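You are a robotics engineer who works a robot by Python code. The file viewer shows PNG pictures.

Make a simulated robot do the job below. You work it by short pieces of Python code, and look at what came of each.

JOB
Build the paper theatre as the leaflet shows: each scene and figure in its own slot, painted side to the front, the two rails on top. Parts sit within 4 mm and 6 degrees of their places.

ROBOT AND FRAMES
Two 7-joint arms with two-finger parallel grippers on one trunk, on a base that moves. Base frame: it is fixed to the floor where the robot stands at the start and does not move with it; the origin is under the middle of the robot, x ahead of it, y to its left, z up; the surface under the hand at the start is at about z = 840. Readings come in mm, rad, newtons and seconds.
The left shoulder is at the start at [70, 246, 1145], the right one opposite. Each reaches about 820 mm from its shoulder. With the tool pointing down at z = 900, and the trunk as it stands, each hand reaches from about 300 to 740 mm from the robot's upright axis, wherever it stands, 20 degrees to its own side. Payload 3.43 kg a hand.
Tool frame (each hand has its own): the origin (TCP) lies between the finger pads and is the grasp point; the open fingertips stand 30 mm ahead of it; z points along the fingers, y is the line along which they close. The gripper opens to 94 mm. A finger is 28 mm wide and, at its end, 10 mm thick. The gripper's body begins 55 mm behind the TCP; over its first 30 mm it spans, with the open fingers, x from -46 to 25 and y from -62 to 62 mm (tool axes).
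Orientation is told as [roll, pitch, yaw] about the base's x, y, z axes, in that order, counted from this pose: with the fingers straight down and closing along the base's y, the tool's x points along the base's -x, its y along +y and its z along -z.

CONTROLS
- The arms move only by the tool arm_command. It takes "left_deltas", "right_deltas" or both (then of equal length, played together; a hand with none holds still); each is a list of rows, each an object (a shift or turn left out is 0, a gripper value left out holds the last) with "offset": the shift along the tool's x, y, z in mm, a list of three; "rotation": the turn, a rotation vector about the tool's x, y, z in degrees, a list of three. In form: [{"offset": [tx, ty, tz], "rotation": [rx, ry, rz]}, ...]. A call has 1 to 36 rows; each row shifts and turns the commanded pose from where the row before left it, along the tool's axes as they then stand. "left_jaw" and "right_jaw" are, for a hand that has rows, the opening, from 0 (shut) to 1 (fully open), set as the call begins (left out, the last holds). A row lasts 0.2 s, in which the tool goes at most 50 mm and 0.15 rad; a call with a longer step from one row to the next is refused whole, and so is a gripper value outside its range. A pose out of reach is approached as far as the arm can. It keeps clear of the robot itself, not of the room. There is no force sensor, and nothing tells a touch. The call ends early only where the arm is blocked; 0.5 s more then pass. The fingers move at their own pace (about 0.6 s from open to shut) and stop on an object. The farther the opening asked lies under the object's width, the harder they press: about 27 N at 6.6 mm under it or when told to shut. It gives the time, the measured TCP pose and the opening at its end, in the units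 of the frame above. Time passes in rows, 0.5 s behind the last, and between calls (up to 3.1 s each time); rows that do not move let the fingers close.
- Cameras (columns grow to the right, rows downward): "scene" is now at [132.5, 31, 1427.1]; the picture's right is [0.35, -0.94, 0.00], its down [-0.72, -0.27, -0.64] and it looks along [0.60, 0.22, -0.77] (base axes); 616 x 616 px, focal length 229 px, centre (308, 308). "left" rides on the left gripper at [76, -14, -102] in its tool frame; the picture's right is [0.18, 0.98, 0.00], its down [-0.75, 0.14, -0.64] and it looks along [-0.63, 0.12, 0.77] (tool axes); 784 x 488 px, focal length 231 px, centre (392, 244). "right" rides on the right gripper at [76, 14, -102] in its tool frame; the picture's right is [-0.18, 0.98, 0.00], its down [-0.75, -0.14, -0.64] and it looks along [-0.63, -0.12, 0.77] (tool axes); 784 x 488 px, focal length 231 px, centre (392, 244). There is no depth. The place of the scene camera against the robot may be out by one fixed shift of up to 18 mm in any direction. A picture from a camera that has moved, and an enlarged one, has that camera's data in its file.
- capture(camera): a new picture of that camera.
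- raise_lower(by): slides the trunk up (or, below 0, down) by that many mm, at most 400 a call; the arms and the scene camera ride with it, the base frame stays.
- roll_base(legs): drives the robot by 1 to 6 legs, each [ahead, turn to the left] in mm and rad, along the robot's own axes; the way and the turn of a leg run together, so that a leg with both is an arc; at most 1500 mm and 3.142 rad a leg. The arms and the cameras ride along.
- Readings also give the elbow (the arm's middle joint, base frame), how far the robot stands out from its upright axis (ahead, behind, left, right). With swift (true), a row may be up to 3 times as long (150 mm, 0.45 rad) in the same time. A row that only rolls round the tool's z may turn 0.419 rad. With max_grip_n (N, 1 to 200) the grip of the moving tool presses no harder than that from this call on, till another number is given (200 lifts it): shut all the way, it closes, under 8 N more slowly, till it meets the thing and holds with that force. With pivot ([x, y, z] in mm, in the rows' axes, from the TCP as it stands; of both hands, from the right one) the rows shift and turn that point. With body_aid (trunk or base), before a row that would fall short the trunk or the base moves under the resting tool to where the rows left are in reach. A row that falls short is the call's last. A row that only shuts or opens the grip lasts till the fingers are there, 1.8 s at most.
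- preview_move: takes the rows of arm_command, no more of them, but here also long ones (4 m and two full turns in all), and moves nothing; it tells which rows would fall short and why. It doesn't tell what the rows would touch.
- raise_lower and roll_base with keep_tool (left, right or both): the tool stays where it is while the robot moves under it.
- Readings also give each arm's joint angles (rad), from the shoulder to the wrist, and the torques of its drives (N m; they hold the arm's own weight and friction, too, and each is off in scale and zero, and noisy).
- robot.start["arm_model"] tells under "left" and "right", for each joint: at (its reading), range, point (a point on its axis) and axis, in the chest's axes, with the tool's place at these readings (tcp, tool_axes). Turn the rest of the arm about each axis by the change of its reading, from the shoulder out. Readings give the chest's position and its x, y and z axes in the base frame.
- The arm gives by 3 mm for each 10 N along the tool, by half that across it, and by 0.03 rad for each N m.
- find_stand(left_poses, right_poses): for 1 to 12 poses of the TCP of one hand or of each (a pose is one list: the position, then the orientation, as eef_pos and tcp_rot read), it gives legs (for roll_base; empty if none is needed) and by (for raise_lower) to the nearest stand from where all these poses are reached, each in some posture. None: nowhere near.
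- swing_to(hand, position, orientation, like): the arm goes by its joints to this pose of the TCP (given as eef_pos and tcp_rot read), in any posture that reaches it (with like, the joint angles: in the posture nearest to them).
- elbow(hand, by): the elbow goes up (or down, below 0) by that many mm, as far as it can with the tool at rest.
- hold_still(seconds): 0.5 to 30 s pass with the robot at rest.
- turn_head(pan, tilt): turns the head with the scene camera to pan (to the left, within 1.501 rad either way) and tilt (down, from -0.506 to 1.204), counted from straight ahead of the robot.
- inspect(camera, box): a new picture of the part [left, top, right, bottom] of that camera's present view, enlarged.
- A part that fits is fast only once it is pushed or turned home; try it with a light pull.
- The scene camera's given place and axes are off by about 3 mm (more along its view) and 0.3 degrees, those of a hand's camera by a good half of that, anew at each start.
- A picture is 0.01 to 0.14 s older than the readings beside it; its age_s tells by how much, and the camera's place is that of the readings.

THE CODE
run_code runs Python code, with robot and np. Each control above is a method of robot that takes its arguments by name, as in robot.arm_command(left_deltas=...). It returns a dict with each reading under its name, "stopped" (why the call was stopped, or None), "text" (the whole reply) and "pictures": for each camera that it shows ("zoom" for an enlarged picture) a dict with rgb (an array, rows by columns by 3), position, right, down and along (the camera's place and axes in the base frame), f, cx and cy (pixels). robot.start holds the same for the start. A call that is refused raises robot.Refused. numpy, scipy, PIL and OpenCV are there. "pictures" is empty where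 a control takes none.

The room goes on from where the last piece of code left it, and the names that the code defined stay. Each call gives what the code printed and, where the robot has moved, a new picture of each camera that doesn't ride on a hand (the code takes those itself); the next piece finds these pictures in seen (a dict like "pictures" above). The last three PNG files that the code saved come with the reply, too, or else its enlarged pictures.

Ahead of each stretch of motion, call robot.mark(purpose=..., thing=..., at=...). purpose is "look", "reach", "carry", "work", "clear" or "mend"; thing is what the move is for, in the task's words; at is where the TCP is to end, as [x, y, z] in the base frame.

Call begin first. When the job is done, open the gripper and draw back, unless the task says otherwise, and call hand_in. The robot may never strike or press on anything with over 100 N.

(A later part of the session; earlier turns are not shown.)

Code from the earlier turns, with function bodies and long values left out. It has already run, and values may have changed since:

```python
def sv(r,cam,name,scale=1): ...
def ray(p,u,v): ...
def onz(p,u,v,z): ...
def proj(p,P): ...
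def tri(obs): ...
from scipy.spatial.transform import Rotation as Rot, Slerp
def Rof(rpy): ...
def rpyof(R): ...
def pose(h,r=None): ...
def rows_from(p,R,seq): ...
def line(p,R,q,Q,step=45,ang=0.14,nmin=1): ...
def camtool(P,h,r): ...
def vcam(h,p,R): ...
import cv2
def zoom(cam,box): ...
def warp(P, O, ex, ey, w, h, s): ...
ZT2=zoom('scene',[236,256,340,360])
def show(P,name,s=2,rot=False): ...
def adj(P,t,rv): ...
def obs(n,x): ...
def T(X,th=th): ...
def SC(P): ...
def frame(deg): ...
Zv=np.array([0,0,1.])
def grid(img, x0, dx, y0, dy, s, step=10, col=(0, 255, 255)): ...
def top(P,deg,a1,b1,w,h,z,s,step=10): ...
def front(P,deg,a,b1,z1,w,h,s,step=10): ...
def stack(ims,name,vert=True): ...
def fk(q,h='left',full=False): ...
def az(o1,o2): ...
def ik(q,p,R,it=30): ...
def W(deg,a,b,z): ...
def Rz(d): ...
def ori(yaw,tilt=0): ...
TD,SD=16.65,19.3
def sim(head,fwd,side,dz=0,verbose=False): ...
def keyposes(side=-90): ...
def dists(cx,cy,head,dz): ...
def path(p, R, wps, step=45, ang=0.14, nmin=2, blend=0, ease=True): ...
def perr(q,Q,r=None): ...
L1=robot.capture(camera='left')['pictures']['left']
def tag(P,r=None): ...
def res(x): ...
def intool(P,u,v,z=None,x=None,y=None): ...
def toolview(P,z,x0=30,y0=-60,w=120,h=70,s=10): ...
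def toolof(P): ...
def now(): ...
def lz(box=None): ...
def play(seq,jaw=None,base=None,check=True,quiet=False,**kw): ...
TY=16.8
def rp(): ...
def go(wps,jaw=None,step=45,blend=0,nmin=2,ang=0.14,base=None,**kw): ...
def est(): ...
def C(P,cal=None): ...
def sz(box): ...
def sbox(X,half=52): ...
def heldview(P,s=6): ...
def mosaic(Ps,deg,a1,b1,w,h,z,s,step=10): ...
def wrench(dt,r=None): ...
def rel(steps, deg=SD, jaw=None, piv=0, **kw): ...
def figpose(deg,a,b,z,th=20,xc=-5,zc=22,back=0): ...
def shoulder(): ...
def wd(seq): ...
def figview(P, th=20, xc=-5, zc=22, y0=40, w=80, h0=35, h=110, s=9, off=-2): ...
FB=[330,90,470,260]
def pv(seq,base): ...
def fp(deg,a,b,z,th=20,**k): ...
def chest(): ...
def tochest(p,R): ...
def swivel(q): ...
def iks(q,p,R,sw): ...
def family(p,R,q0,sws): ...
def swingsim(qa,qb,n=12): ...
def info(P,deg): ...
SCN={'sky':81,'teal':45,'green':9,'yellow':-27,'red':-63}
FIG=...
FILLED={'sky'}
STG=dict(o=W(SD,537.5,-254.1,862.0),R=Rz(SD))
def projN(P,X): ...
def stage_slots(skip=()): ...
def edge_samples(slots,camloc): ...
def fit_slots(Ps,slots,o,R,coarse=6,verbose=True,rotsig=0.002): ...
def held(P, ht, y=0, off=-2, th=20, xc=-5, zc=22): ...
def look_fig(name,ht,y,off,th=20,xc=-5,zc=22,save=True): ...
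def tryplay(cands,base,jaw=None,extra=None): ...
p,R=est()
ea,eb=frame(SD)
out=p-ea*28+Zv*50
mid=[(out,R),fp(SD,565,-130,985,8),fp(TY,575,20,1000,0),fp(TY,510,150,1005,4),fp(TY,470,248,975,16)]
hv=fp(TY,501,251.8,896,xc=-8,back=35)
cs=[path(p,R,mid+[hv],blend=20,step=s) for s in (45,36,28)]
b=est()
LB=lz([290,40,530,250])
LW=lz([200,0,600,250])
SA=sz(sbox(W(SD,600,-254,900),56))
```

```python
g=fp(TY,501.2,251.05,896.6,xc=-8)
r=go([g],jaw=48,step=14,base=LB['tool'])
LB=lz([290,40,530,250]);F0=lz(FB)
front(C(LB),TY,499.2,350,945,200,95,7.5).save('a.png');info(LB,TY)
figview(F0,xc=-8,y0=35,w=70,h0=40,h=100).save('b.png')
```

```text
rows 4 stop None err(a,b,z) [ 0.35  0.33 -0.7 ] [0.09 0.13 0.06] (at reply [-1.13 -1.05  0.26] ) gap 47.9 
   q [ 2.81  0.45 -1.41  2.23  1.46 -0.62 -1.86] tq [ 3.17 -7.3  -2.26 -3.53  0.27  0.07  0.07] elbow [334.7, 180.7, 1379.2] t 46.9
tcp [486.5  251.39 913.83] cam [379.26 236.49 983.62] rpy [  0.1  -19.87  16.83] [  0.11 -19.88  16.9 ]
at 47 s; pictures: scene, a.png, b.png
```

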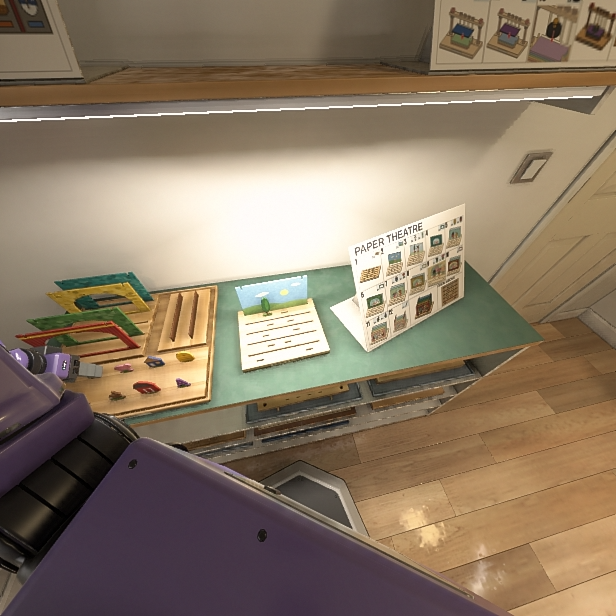

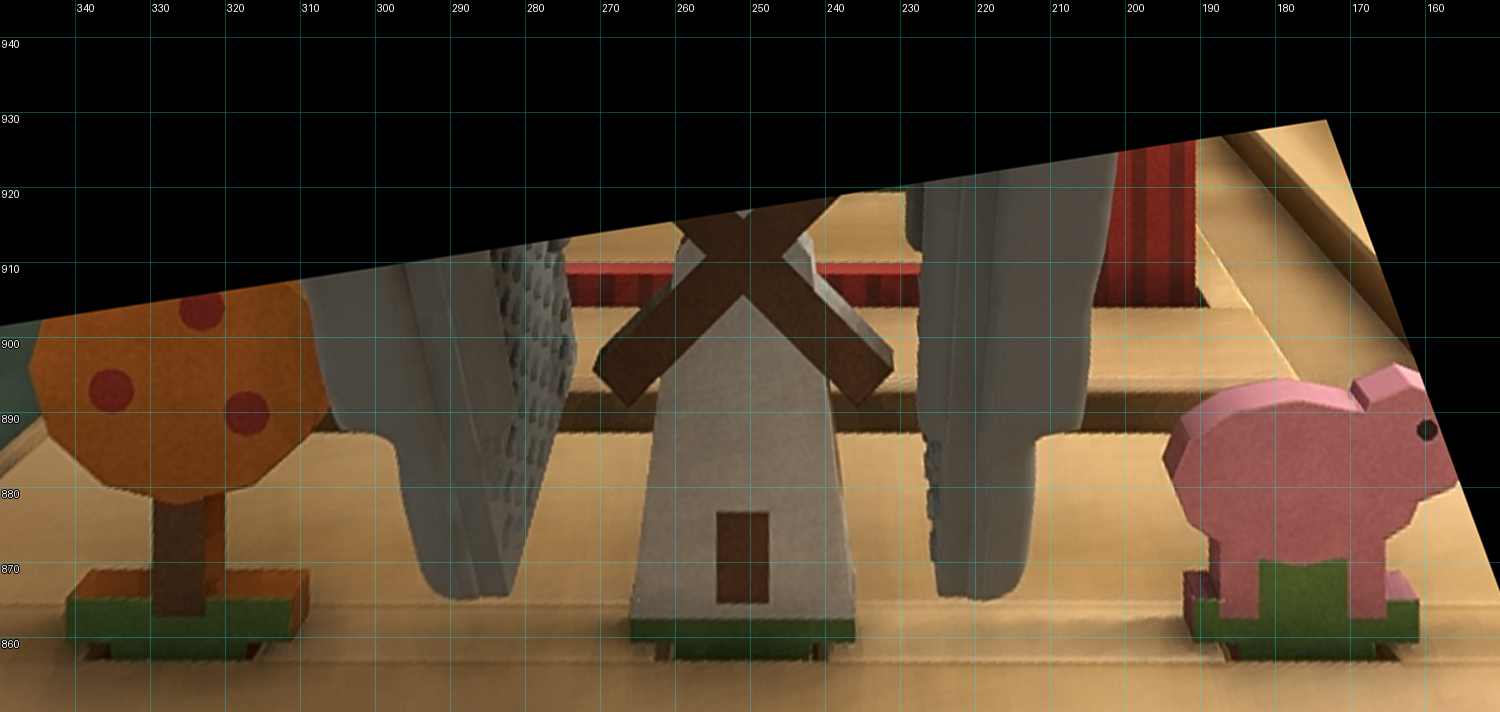

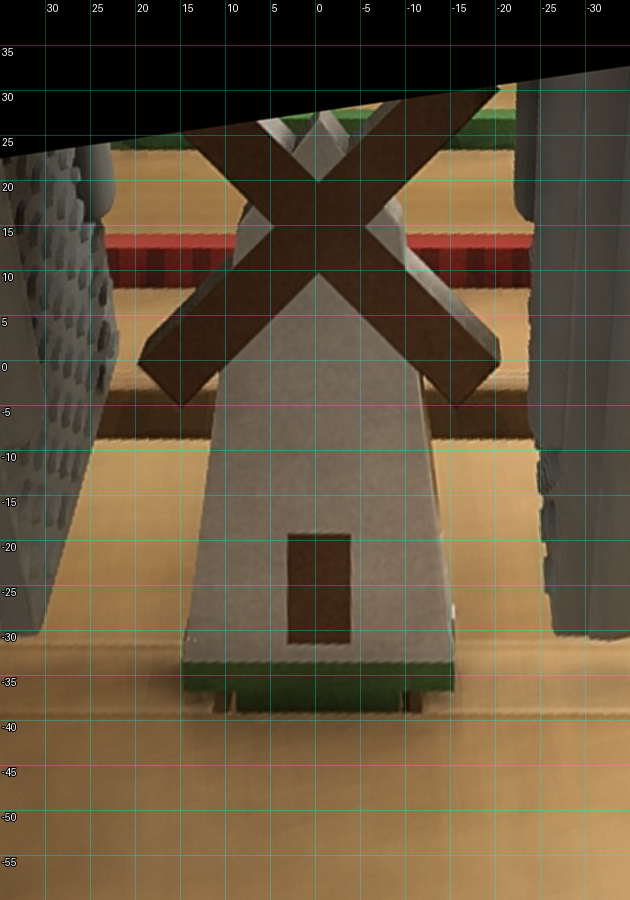

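```python
r=rel([(0,-0.4,0)],deg=TY,jaw=0)
F1=lz(FB)
def spos(name,z,du=0,dv=0):
    u,v=FIG[name] if name in FIG else (SCN[name],0)
    return T(STG['o']+STG['R']@np.array([u+du,v+dv,0]),np.radians(SD))[:2].tolist()+[z]
STG['o']=W(SD,537.5,-254,861.8);STG['R']=Rz(SD)
robot.mark(purpose='carry',thing='windmill figure',at=list(map(float,fp(SD,*spos('mill',898),xc=-8)[0])))
b=est();p,R=b
mid=[fp(TY,499,249,965,18,xc=-8),fp(TY,515,140,1005,2),fp(TY,580,20,1000,0),fp(SD,570,-150,985,6),fp(SD,570,-268,958,17,xc=-8),fp(SD,*spos('mill',922,du=-1),xc=-8)]
cs=[path(p,R,[(p+Zv*18,R)],step=10,ease=False)+path(p+Zv*18,R,mid,blend=18,step=s) for s in (45,36,28,22)]
r=tryplay(cs,b,extra=[fp(SD,*spos('mill',z),xc=-8) for z in (910,897)])
d,e,F=look_fig('mill',-50.5,0,-2.6,xc=-8,save=False)
stack([figview(P,xc=-8,y0=35,w=70,h0=30,h=100,off=-2.6) for P in (F1,F)],'a.png',vert=False)
```

```text
rows 1 stop None err(a,b,z) [-0.32 -0.26  1.29] [ 0.   -0.14  0.03] (at reply [-1.1  -1.12  1.08] ) gap 38.6 
   q [ 2.78  0.45 -1.41  2.23  1.49 -0.64 -1.87] tq [ 3.97 -7.21 -2.35 -3.28  0.24  0.06  0.07] elbow [339.7, 178.9, 1377.7] t 48.0
skip 17 left hand would fall short: row 15 (row 15: the arm would meet the robot's body; short by 31.0 mm and 0.052 rad; another posture of the arm reaches the last pose; with bo
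skip 20 left hand would fall short: row 16 (row 16: the arm would meet the robot's body; short by 24.0 mm and 0.035 rad; another posture of the arm reaches the last pose; with bo
rows 25 stop None err(a,b,z) [-3.55 -0.23  0.34] [-0.25 -0.05 -0.25] (at reply [-5.22  0.87  0.06] ) gap 38.6 
   q [ 2.6  -0.28 -0.02  1.97  0.16 -0.41  0.81] tq [15.5   1.55 -3.08 -4.12 -0.08  0.45  0.06] elbow [352.5, -65.5, 1365.5] t 53.6
fit n [(216, 50)] med 0.037 o [ 537.83 -254.01  861.8 ] rpy [ 0.04 -0.   19.32]
mill tab offset [-5.44 -0.53 10.07] turn [-0.29 -0.04 -0.27]
at 54 s; pictures: scene, a.png
```

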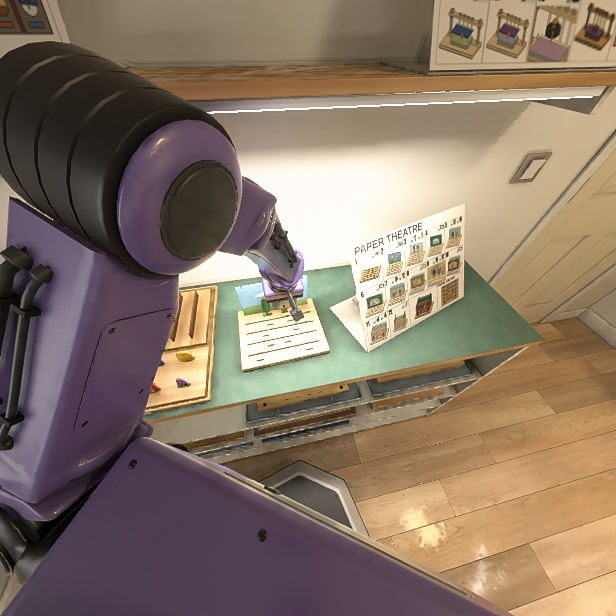

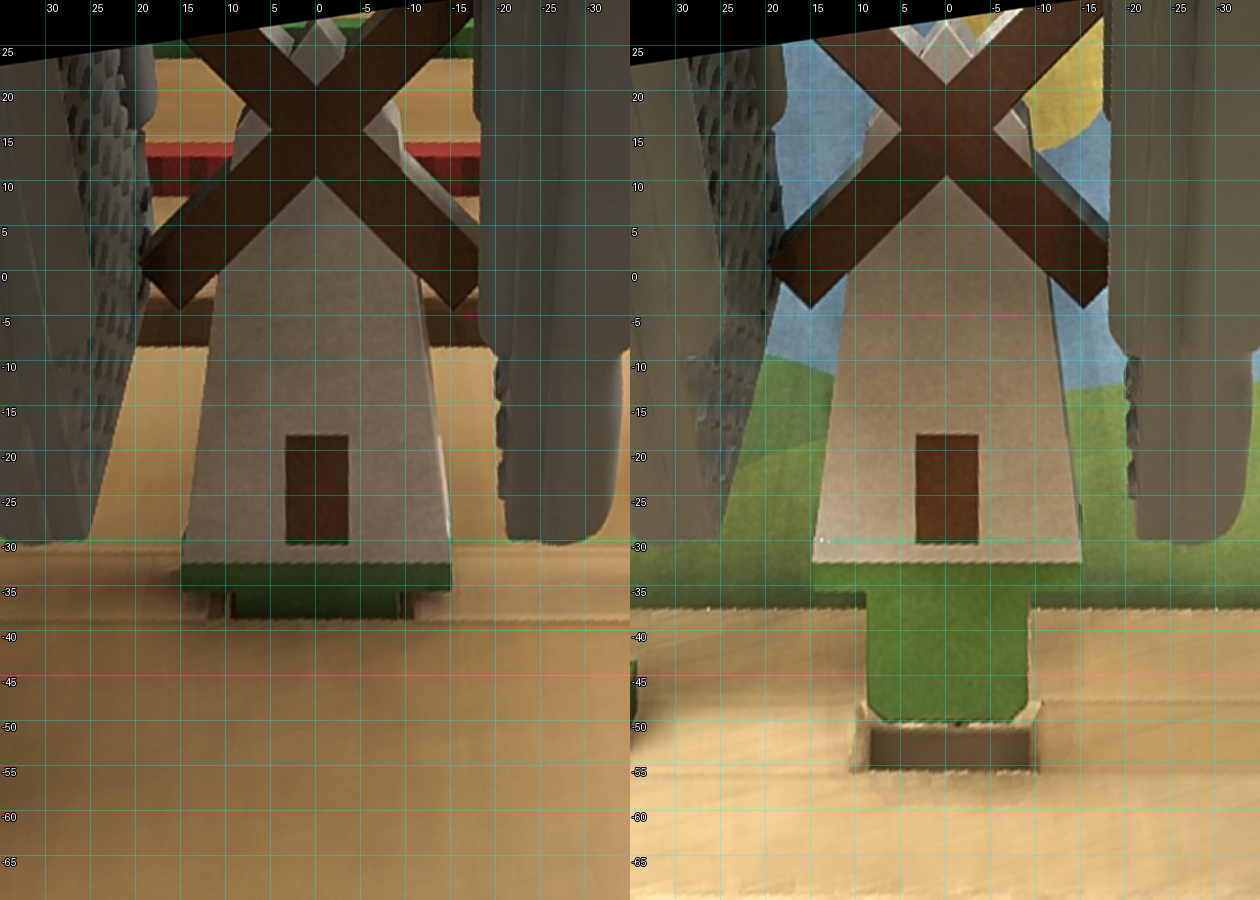

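```python
HB=dict(ht=-50.3,y=-0.33,off=-2.6,xc=-8)
r=rel([(4.2,0.86,-3.5,0.29,0,0.27),(1.24,0,-3.8)],piv=69)
d,e,F=look_fig('mill',**HB)
```

```text
rows 2 stop None err(a,b,z) [ 1.11  0.82 -0.5 ] [ 0.09 -0.17 -0.32] (at reply [1.63 0.93 0.56] ) gap 38.6 
   q [ 2.56 -0.28 -0.04  1.95  0.15 -0.4   0.81] tq [15.76  1.66 -2.92 -4.29 -0.1   0.32  0.13] elbow [358.8, -67.3, 1363.2] t 54.6
fit n [(202, 48)] med 0.037 o [ 536.81 -253.65  860.87] rpy [-0.01  0.01 19.29]
mill tab offset [1.45 1.11 3.28] turn [ 0.13 -0.15 -0.29]
at 55 s; pictures: scene, b.png
```

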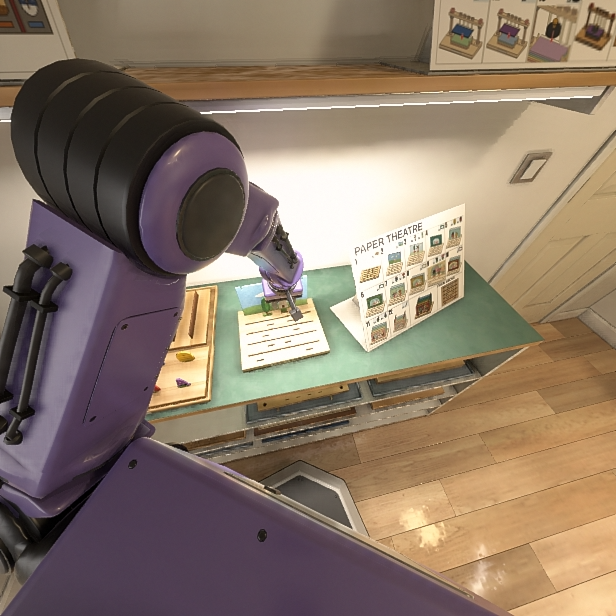

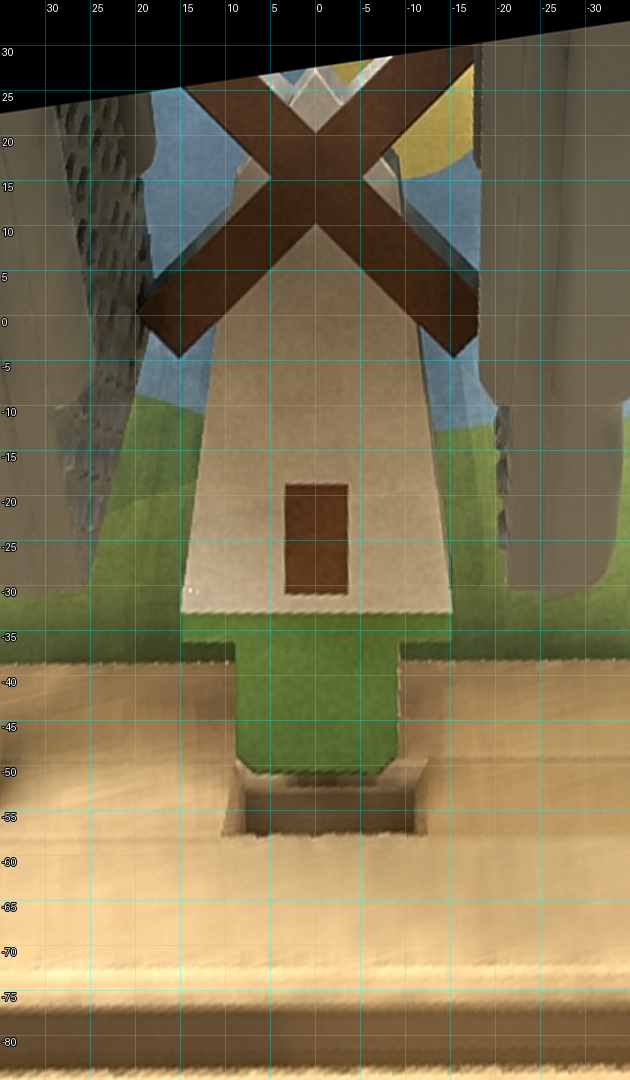

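```python
r=rel([(-1.35,-1.0,-0.5),(0,0,-3),(0,0,-3.5)])
d,e,F=look_fig('mill',**HB)
```

```text
rows 3 stop None err(a,b,z) [ 0.38 -1.09  0.15] [0.02 0.19 0.03] (at reply [-0.74 -0.89 -0.57] ) gap 38.6 
   q [ 2.54 -0.29 -0.04  1.94  0.15 -0.39  0.81] tq [16.25  1.96 -3.55 -4.29 -0.27  0.52  0.09] elbow [363.3, -68.1, 1360.3] t 55.8
fit n [(205, 44)] med 0.037 o [ 536.81 -254.52  861.44] rpy [-0.01  0.09 19.34]
mill tab offset [ 0.43 -0.07 -3.58] turn [ 0.14  0.   -0.28]
at 56 s; pictures: scene, b.png
```

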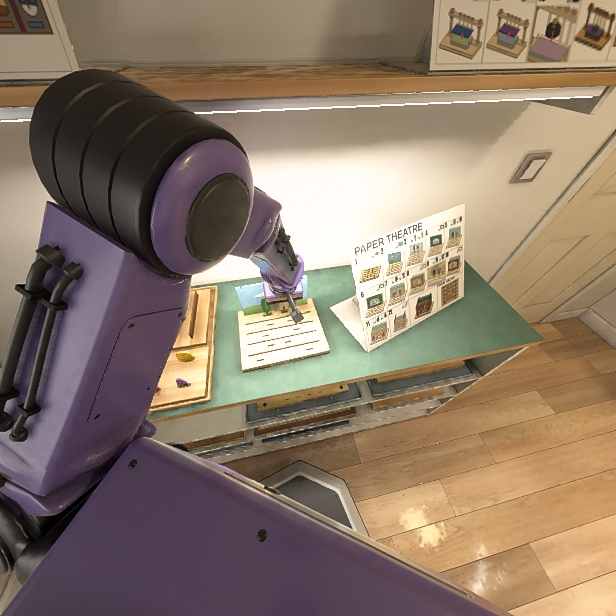

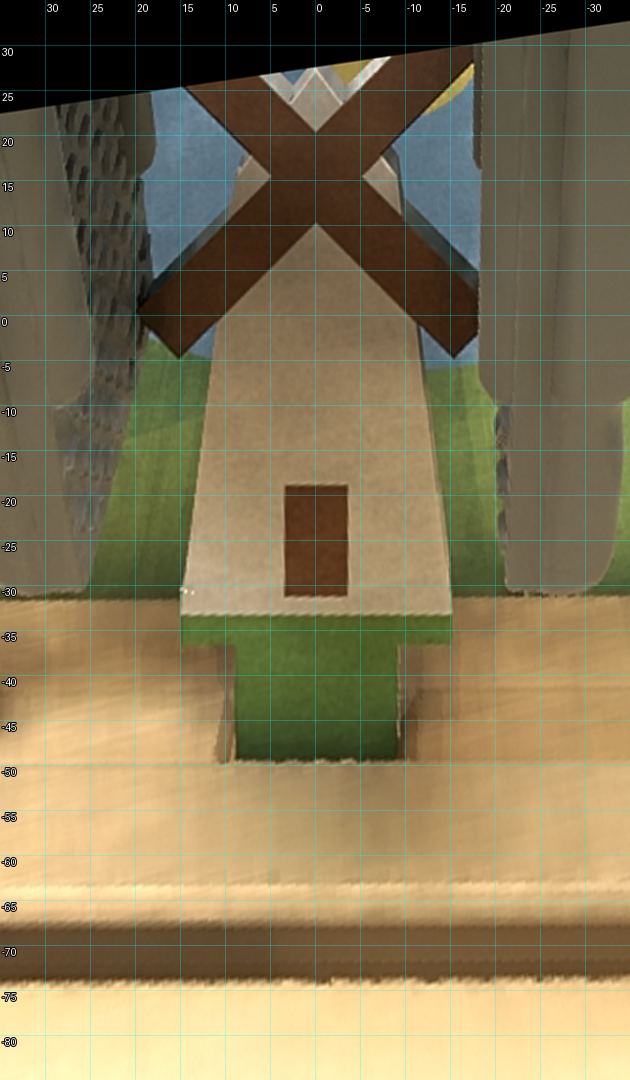

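```python
r=rel([(-0.2,0.1,-5.2),(0,0,-5)])
d,e,F=look_fig('mill',**HB)
print('wall',[T(onz(C(ZT2),u/2,v/2,841),np.radians(TY)) for u,v in [(385,130),(800,148),(1230,166)]],'tray rim',T(onz(C(ZT2),1035/2,188/2,858),np.radians(TY)))
print('body',[intool(L1,u/2,v/2,x=25) for u,v in [(484,531),(1093,602),(404,650),(1162,718)]])
```

```text
rows 2 stop None err(a,b,z) [ 1.39 -0.75  1.04] [-0.13 -0.28 -0.02] (at reply [0.3  0.42 1.34] ) gap 38.6 
   q [ 2.51 -0.28 -0.04  1.94  0.1  -0.36  0.85] tq [15.87  1.26 -2.76 -3.96 -0.22  0.34  0.13] elbow [369.2, -67.7, 1355.3] t 56.8
fit n [(197, 44)] med 0.031 o [ 537.05 -254.7   861.73] rpy [-0.04  0.01 19.29]
mill tab offset [  1.14  -0.49 -13.43] turn [ 0.11 -0.18 -0.27]
wall [array([812.51, 178.75, 841.  ]), array([813.22,  43.2 , 841.  ]), array([814.26, -95.68, 841.  ])] tray rim [779.84 -32.75 858.  ]
body [array([ 25.  , -46.87, -57.13]), array([ 25.  ,  46.4 , -56.49]), array([ 25.  , -46.59, -75.09]), array([ 25.  ,  45.95, -74.98])]
at 57 s; pictures: scene, b.png
```

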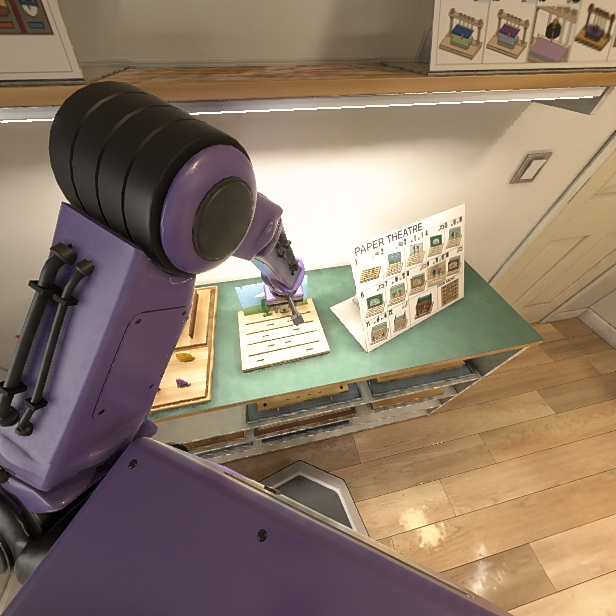

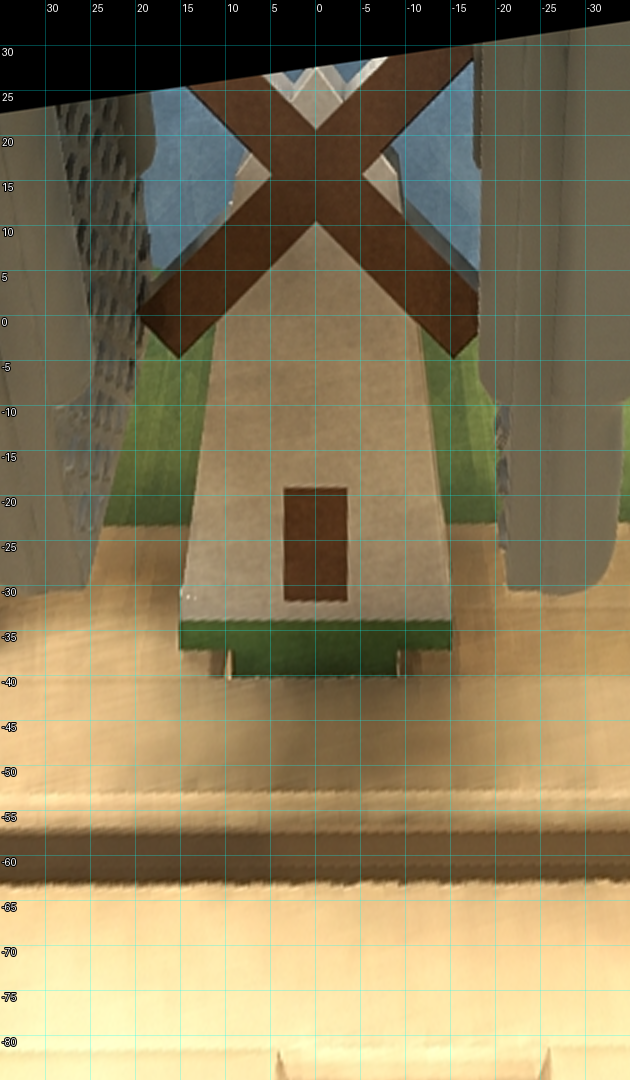

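```python
def path(p,R,wps,step=45,ang=0.14,nmin=2,blend=0,ease=True):
    P=[np.array(p,float)]+[np.array(w[0],float) for w in wps];Rs=[R]+[w[1] for w in wps]
    pos=[P[0]];rot=[Rs[0]]
    for i in range(len(wps)):
        for a,b in line(P[i],Rs[i],P[i+1],Rs[i+1],1.0,0.004): pos.append(a);rot.append(b)
    pos=np.array(pos);rv=Rot.from_matrix(np.array([Rs[0].T@x for x in rot])).as_rotvec()
    if blend:
        k=int(blend);n=len(pos);ps=pos.copy();rs=rv.copy()
        for i in range(n):
            h=min(k,i,n-1-i);ps[i]=pos[i-h:i+h+1].mean(0);rs[i]=rv[i-h:i+h+1].mean(0)
        pos,rv=ps,rs
    Rr=Rot.from_rotvec(rv)
    c=np.maximum(np.linalg.norm(np.diff(pos,axis=0),axis=1)/step,(Rr[:-1].inv()*Rr[1:]).magnitude()/ang)
    s=np.r_[0,np.cumsum(c)];tot=s[-1]
    if ease and tot>4:
        n=int(np.ceil(tot+2.6));w=np.ones(n);w[0]=0.6;w[-3:]=[0.55,0.22,0.05]
    elif ease:
        n=int(max(nmin,np.ceil(tot+1.2)));w=np.ones(n);w[0]=0.6;w[-1]=0.25
    else:
        n=int(max(nmin,np.ceil(tot)));w=np.ones(n)
    ts=np.cumsum(w)/w.sum()*tot
    return [(np.array([np.interp(t,s,pos[:,j]) for j in range(3)]),Rs[0]@Rot.from_rotvec([np.interp(t,s,rv[:,j]) for j in range(3)]).as_matrix()) for t in ts]
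p,R=est();ea,eb=frame(SD);out=p-ea*28+Zv*50
hv=(W(TY,745,263.5,1040),ori(TY-90))
mid=[(out,R),(W(SD,555,-170,1030),ori(TY-15,8)),(W(TY,620,60,1055),ori(TY-55,0)),(W(TY,715,235,1050),ori(TY-90)),hv]
cs=[path(p,R,mid,blend=20,step=s) for s in (45,36)]
ex=[(W(TY,750.5,263.5,z),ori(TY-90)) for z in (1015,993)]
print([pv(c+ex,(p,R)) for c in cs],wd(cs[0]+ex))
```

```text
['every row is in reach', 'every row is in reach'] [391, 372, 358, 353, 355, 362, 374, 390, 410, 435, 464, 496, 530, 566, 587, 596, 598, 600, 598]
at 57 s; pictures: scene
```

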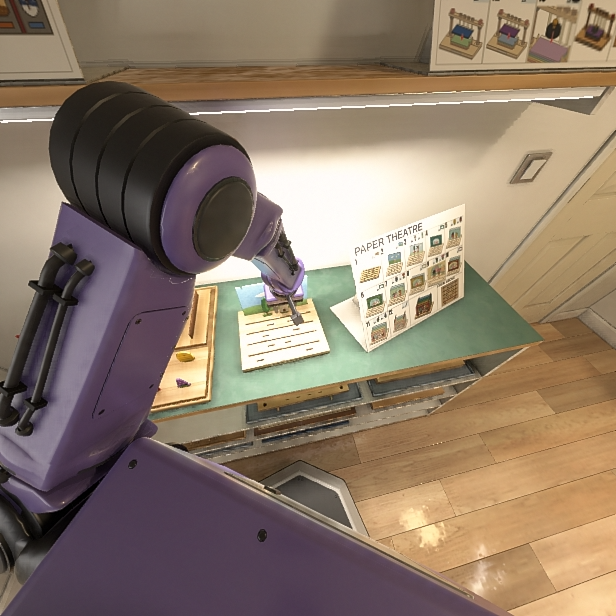

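```python
robot.mark(purpose='clear',thing='windmill figure',at=list(map(float,out)))
r=rel([(-0.8,0,-0.3)],jaw=44)
FILLED.add('mill')
robot.mark(purpose='reach',thing='teal scene',at=list(map(float,W(TY,751,265.5,993))))
hv=(W(TY,746,265.5,1035),ori(TY-90))
mid=[(out,R),(W(SD,555,-170,1025),ori(TY-15,8)),(W(TY,620,60,1045),ori(TY-55,0)),(W(TY,715,235,1042),ori(TY-90)),hv]
b=est();r=tryplay([path(*b,mid,blend=20,step=s) for s in (45,36)],b,extra=ex)
LA=lz();show(LA,'a.png',1.5)
LB=lz([240,0,540,190]);LC=lz([250,130,490,300])
mosaic([LB,LC],TY,790,385,240,140,981,6).save('b.png');info(LB,TY)
SA=sz(sbox(W(TY,700,265,1100),110));show(SA,'c.png',1.5)
```

```text
rows 1 stop None err(a,b,z) [-0.4   0.02 -1.02] [0.05 0.05 0.03] (at reply [-0.9  -0.39 -0.95] ) gap 43.8 
   q [ 2.51 -0.28 -0.04  1.94  0.1  -0.35  0.85] tq [16.42  1.32 -2.74 -3.66 -0.09  0.44  0.1 ] elbow [370.8, -69.2, 1353.4] t 57.4
rows 17 stop None err(a,b,z) [-2.25 -0.14 -1.88] [-0.04  0.21  0.28] (at reply [-2.58  0.85  0.2 ] ) gap 43.8 
   q [ 2.51  0.85 -0.68  0.81  0.36 -1.59 -1.53] tq [11.33 -9.61  0.   -6.03 -0.18  0.17  0.04] elbow [389.8, 245.1, 1274.0] t 61.3
tcp [ 743.75  265.32 1033.12] cam [ 729.08  342.47 1135.22] rpy [ -0.21  -0.05 -72.92] [ -0.23  -0.06 -73.05]
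at 61 s; pictures: scene, a.png, b.png, c.png
```

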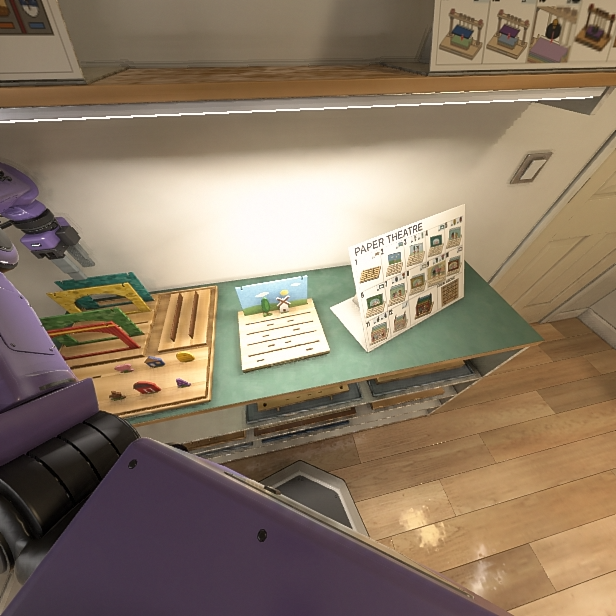

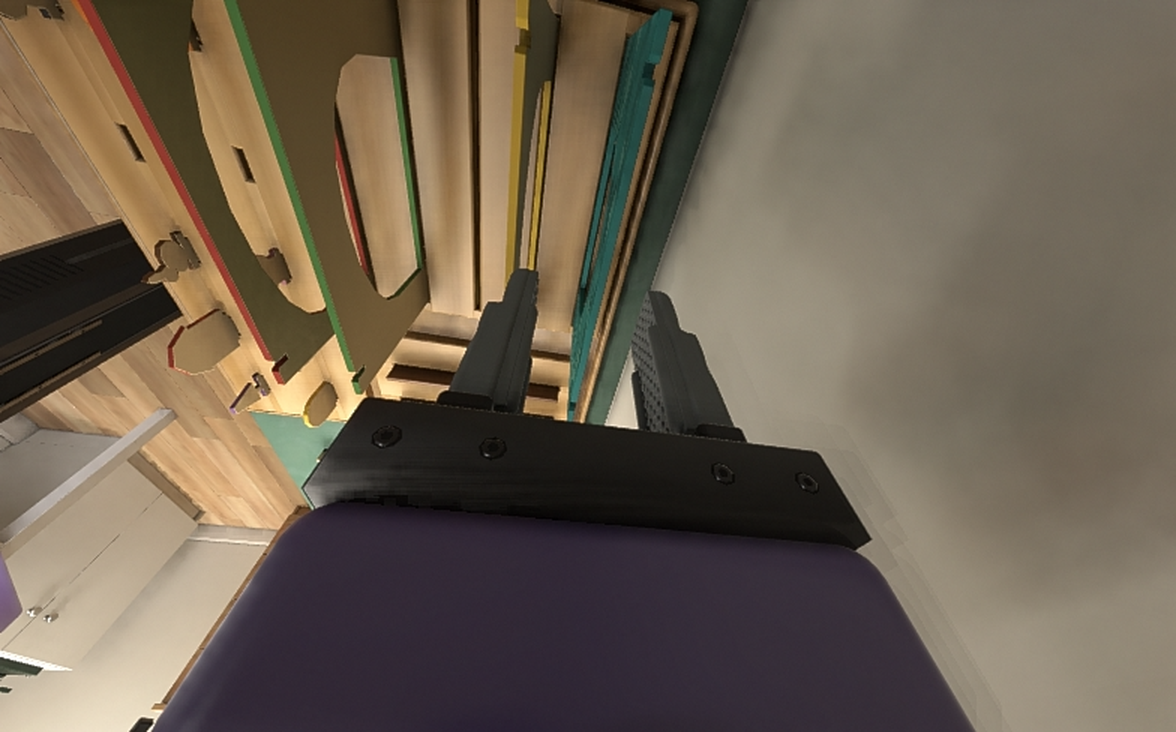

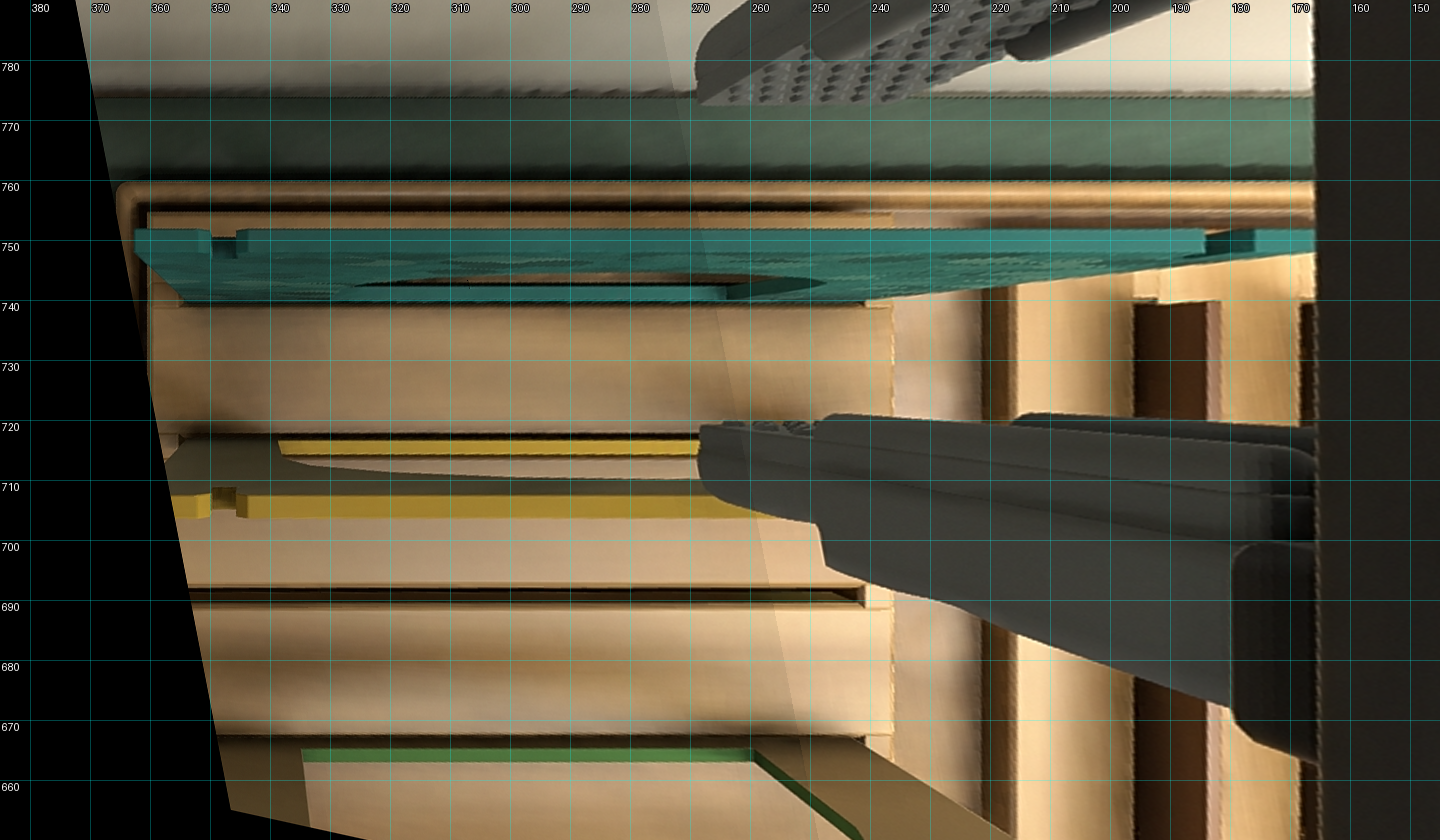

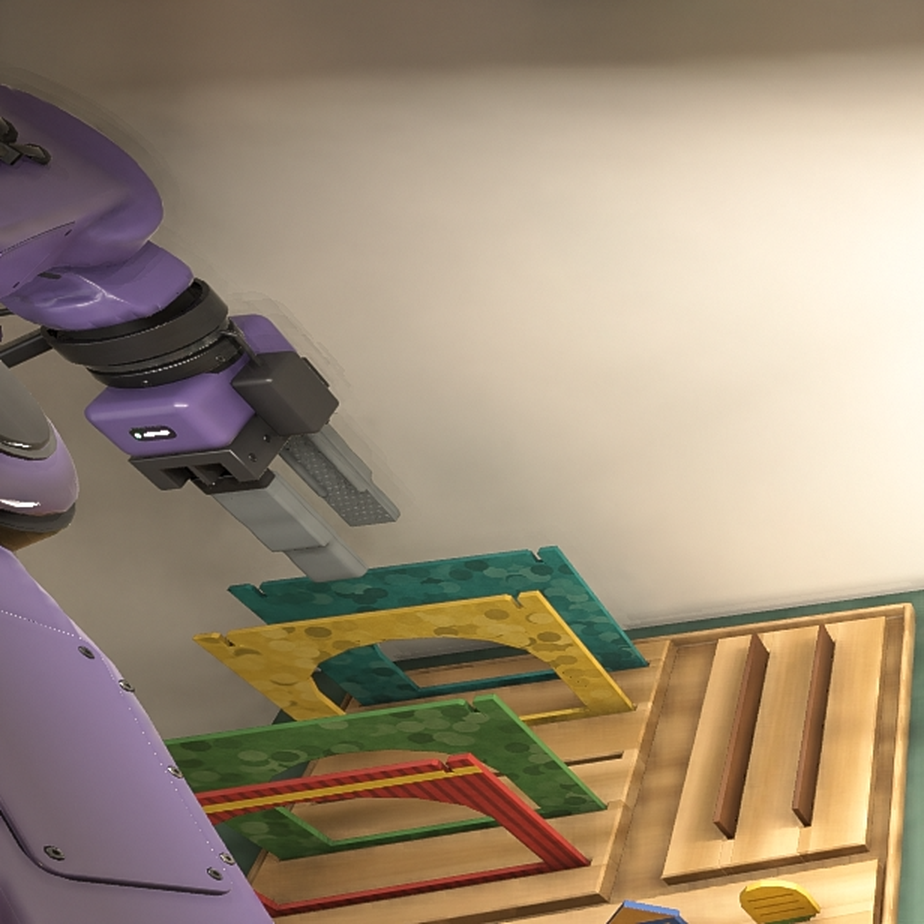

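```python
r=go([(W(TY,750.0,262.9,1015),ori(TY-90)),(W(TY,750.0,262.9,991),ori(TY-90))],jaw=18,step=16,base=LB['tool'])
LB=lz([300,0,520,200])
p,R=LB['tool'];toolview(LB,12,x0=105,y0=-55,w=80,h=105,s=10).save('a.png');info(LB,TY)
```

```text
rows 4 stop None err(a,b,z) [1.51 0.18 0.44] [-0.05 -0.28  0.22] (at reply [1.52 0.82 1.9 ] ) gap 18.1 
   q [ 2.4   0.89 -0.61  0.79  0.35 -1.5  -1.57] tq [11.61 -8.81  0.12 -5.85 -0.04  0.11  0.06] elbow [398.8, 246.8, 1254.9] t 62.7
tcp [751.51 263.11 991.44] cam [ 736.04  340.27 1093.41] rpy [  0.28  -0.04 -72.98] [  0.23  -0.06 -72.99]
at 63 s; pictures: scene, a.png
```

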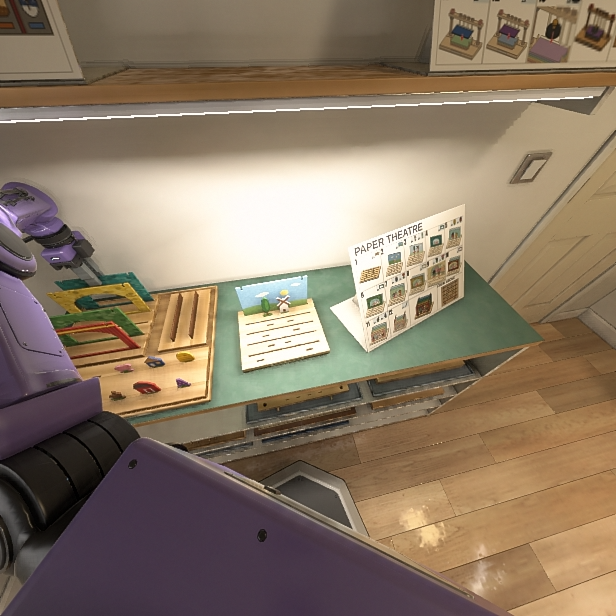

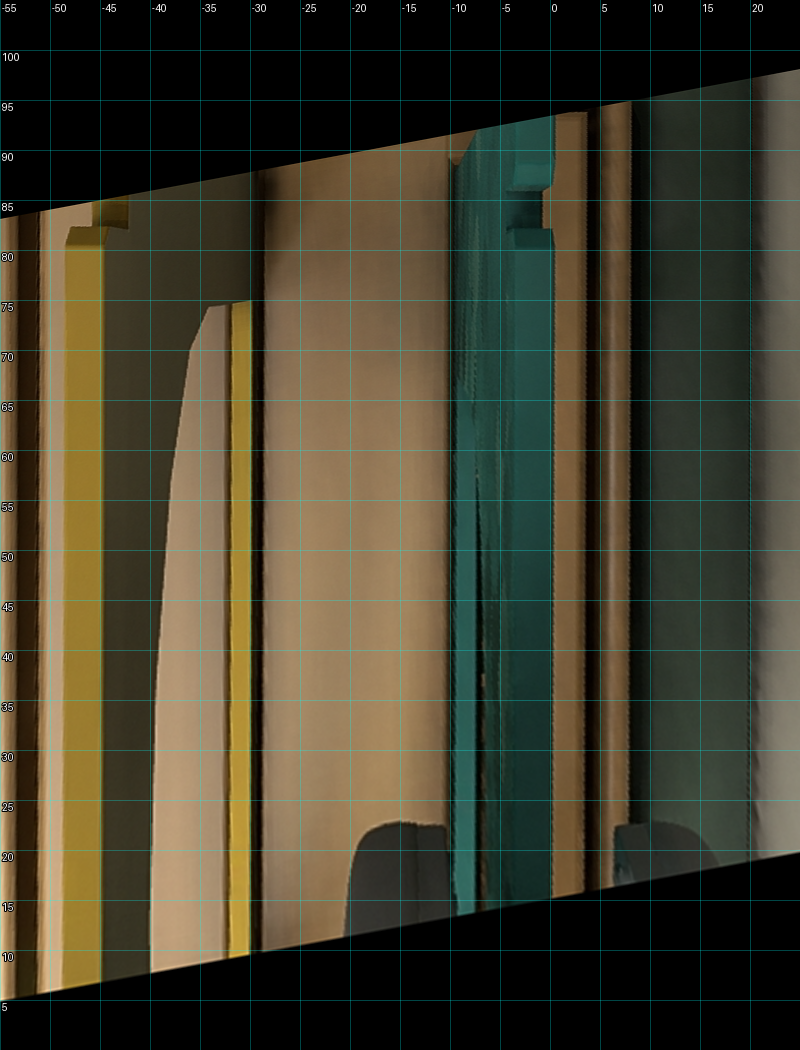

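```python
r=rel([(-1.5,-0.4,0,0,0.25,-0.2),(0,0,0)],deg=TY,jaw=8)
r=rel([(0,0,0)],deg=TY,jaw=0)
LB=lz([300,0,520,200]);toolview(LB,12,x0=105,y0=-55,w=80,h=105,s=8).save('a.png')
b=est();p,R=b;ea,eb=frame(TY)
a_,b_,_=spos('teal',0)
print(a_,b_,T(p,np.radians(TY)))
hv=(W(SD,a_-1,b_,1020),ori(SD-90))
mid=[(p+Zv*52,R),(p+Zv*55-eb*240-ea*5,R),(W(TY,640,10,1048),R),(W(SD,555,-30,1046),ori(SD-90)),(W(SD,560,b_,1040),ori(SD-90)),hv]
cs=[path(p,R,[(p+Zv*20,R)],step=10,ease=False)+path(p+Zv*20,R,mid,blend=25,step=s) for s in (45,36)]
print(np.array([T(s[0],np.radians(SD)) for s in cs[0]]),wd(cs[0]),[pv(c,b) for c in cs])
```

```text
rows 2 stop None err(a,b,z) [ 0.96  0.69 -1.08] [ 0.02  0.3  -0.22] (at reply [0.37 0.74 0.63] ) gap 7.8 
   q [ 2.4   0.89 -0.61  0.79  0.35 -1.51 -1.57] tq [11.67 -8.78  0.05 -5.92  0.03 -0.02  0.13] elbow [399.1, 251.3, 1254.0] t 63.4
rows 1 stop None err(a,b,z) [ 0.18  0.03 -0.81] [-0.07  0.02  0.04] (at reply [-0.3   0.14  0.81] ) gap 2.8 
   q [ 2.4   0.89 -0.61  0.79  0.35 -1.51 -1.57] tq [11.94 -8.98 -0.08 -5.67  0.    0.05  0.06] elbow [400.7, 249.3, 1254.2] t 64.2
582.0519137599563 -254.71052341574847 [750.64 263.83 991.89]
[[ 761.43  230.83  998.56]
 [ 761.43  230.83 1005.22]
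 [ 761.43  230.83 1011.89]
 [ 761.08  225.34 1036.68]
 [ 758.35  183.06 1044.49]
 [ 755.49  138.73 1045.04]
 [ 752.62   94.41 1045.6 ]
 [ 749.76   50.08 1046.15]
 [ 745.52    5.98 1046.72]
 [ 708.26  -11.99 1047.29]
 [ 664.01  -15.83 1047.75]
 [ 619.87  -20.78 1047.52]
 [ 575.94  -27.21 1046.49]
 [ 555.7   -61.57 1045.16]
 [ 556.69 -105.97 1043.97]
 [ 557.68 -150.36 1042.79]
 [ 558.67 -194.75 1041.6 ]
 [ 560.48 -239.01 1039.63]
 [ 572.36 -254.71 1028.26]
 [ 579.44 -254.71 1021.53]
 [ 581.05 -254.71 1020.  ]] [599, 600, 600, 601, 584, 568, 555, 545, 537, 501, 457, 414, 370, 353, 362, 377, 396, 419, 435, 440, 441] ['every row is in reach', 'every row is in reach']
at 64 s; pictures: scene, a.png
```

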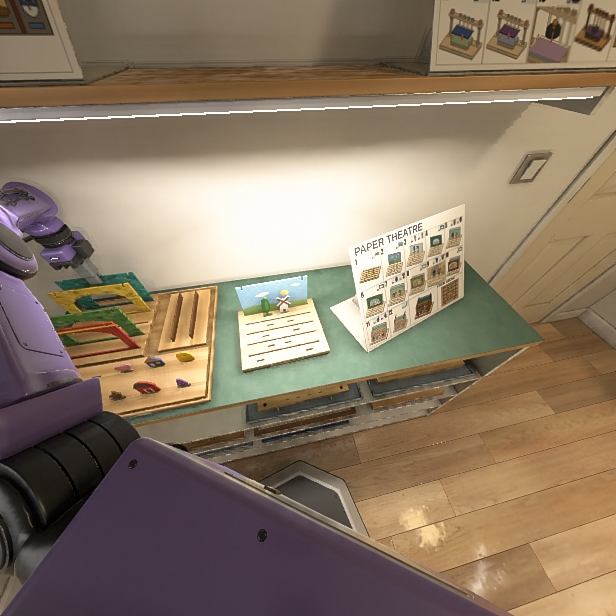

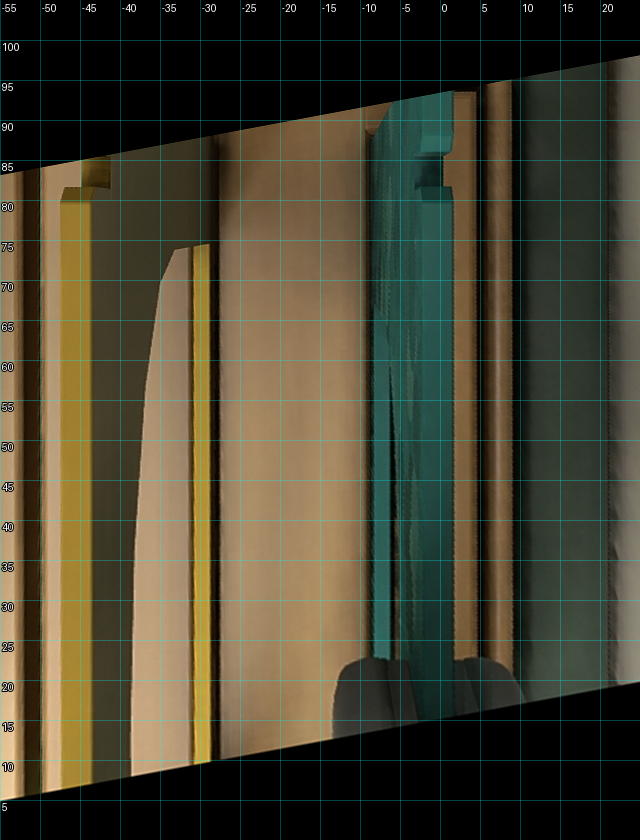

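```python
robot.mark(purpose='carry',thing='teal scene',at=list(map(float,W(SD,a_,b_,994))))
r=play(cs[0],base=b)
def look_scene(name):
    u=SCN[name]
    LB=lz([200,0,480,170]);LC=lz([200,110,480,280])
    o,Rs=fit_slots([LB,LC],stage_slots(skip=(name,)),STG['o'],STG['R'],coarse=5);STG['o']=o;STG['R']=Rz(Rot.from_matrix(Rs).as_euler('xyz',degrees=True)[2])
    p,R=LB['tool']
    print('TCP vs slot',Rs.T@(p-o)-[u,0,0],'tool bottom pt',Rs.T@(p+R@[0,0,146]-o)-[u,0,0],'turn',Rot.from_matrix(Rs.T@R@ori(-90).T).as_rotvec(degrees=True))
    SA=sz(sbox(o+Rs@np.array([u-25,0,40]),56))
    o2,R2=fit_slots([SA],stage_slots(skip=(name,)),o,Rs,coarse=7,rotsig=0.0005)
    return LB,LC,SA,(o,Rs),(o2,R2)
def sfront(P,fr,u,v0=115,h0=160,w=230,h=170,s=6):
    o,R=fr;return grid(warp(C(P),o+R@np.array([u,v0,h0]),-R[:,1],-R[:,2],w,h,s),v0,-1,h0,-1,s,10)
def stop_(Ps,fr,z,u0,v0=115,w=180,h=50,s=8):
    o,R=fr;out=None
    for P in Ps:
        img=warp(C(P),o+R@np.array([u0,v0,z]),-R[:,1],-R[:,0],w,h,s)
        if out is None: out=img
        else:
            m=cv2.dilate((out.sum(2)==0).astype('u1'),np.ones((9,9)))>0;m&=img.sum(2)>0;out[m]=img[m]
    return grid(out,v0,-1,u0,-1,s,5)
LB,LC,SA,fl,fs=look_scene('teal')
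```

```text
rows 21 stop None err(a,b,z) [-3.56 -2.69 -0.36] [-0.14 -0.16 -0.11] (at reply [-3.5  -1.44  1.6 ] ) gap 2.8 
   q [ 2.68 -0.19 -0.15  1.78  0.6  -1.09 -0.91] tq [16.05  1.06 -3.03 -5.4  -0.15  0.16  0.04] elbow [344.2, -35.4, 1386.2] t 68.8
fit n [(208, 53), (166, 48)] med 0.049 o [ 535.65 -254.29  860.55] rpy [-0.02 -0.11 19.3 ]
TCP vs slot [ -2.92  -3.08 159.  ] tool bottom pt [-2.81 -3.39 13.  ] turn [-0.12 -0.04 -0.1 ]
fit n [(278, 88)] med 0.069 o [ 533.89 -253.91  860.85] rpy [-0.03 -0.08 19.36]
at 69 s; pictures: scene, 333_zoom.png, 334_zoom.png, 336_zoom.png
```

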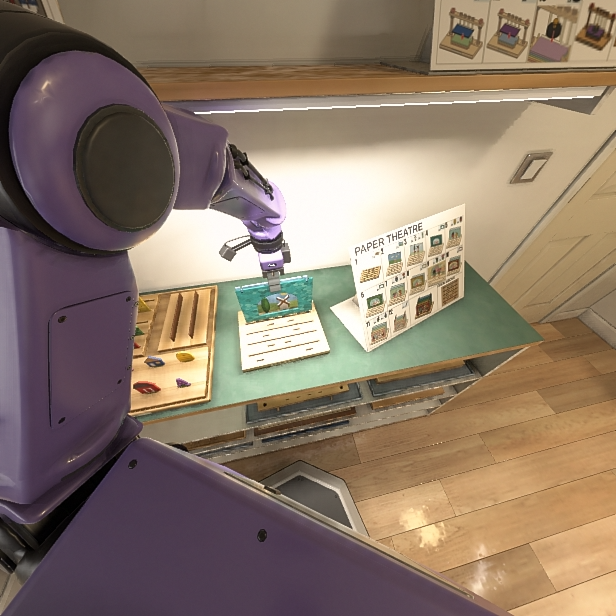

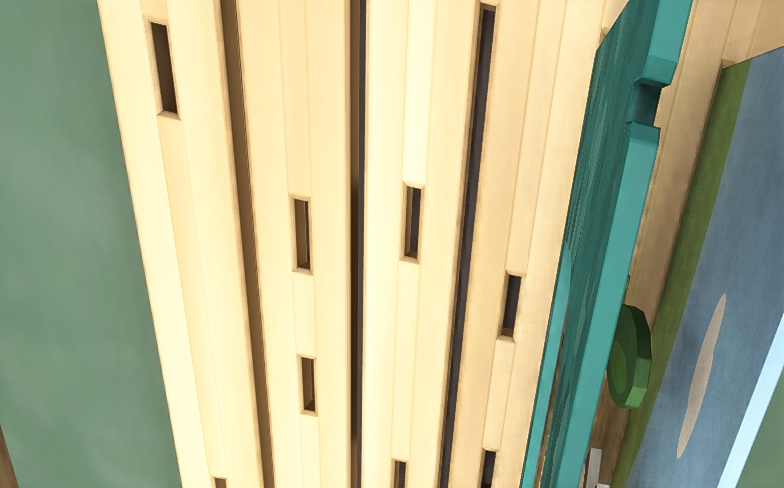

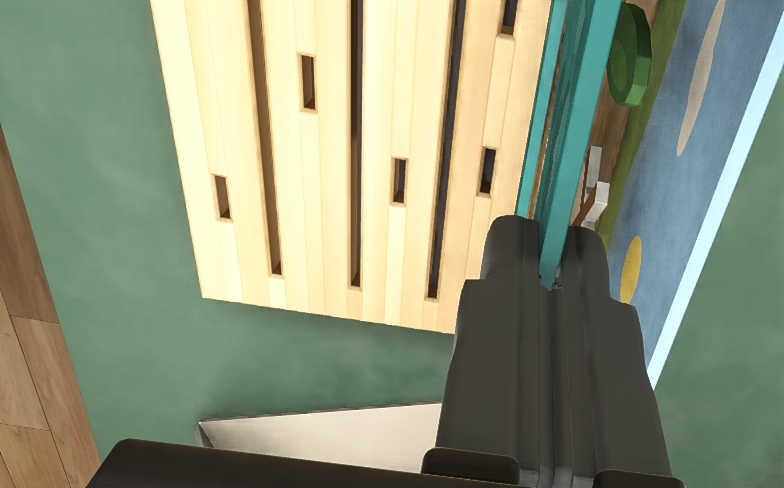

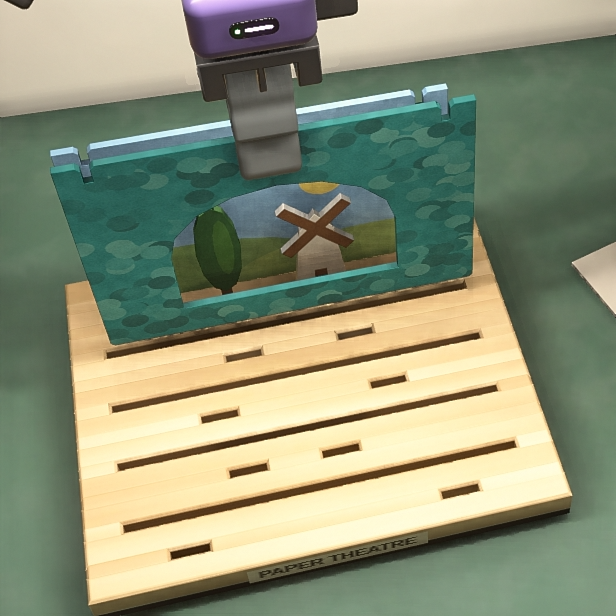

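```python
sfront(SA,fs,45-2.9-2.3).save('a.png')
stop_([LB,LC],fl,13,60,h=40).save('b.png')
```

```text
at 69 s; pictures: a.png, b.png
```

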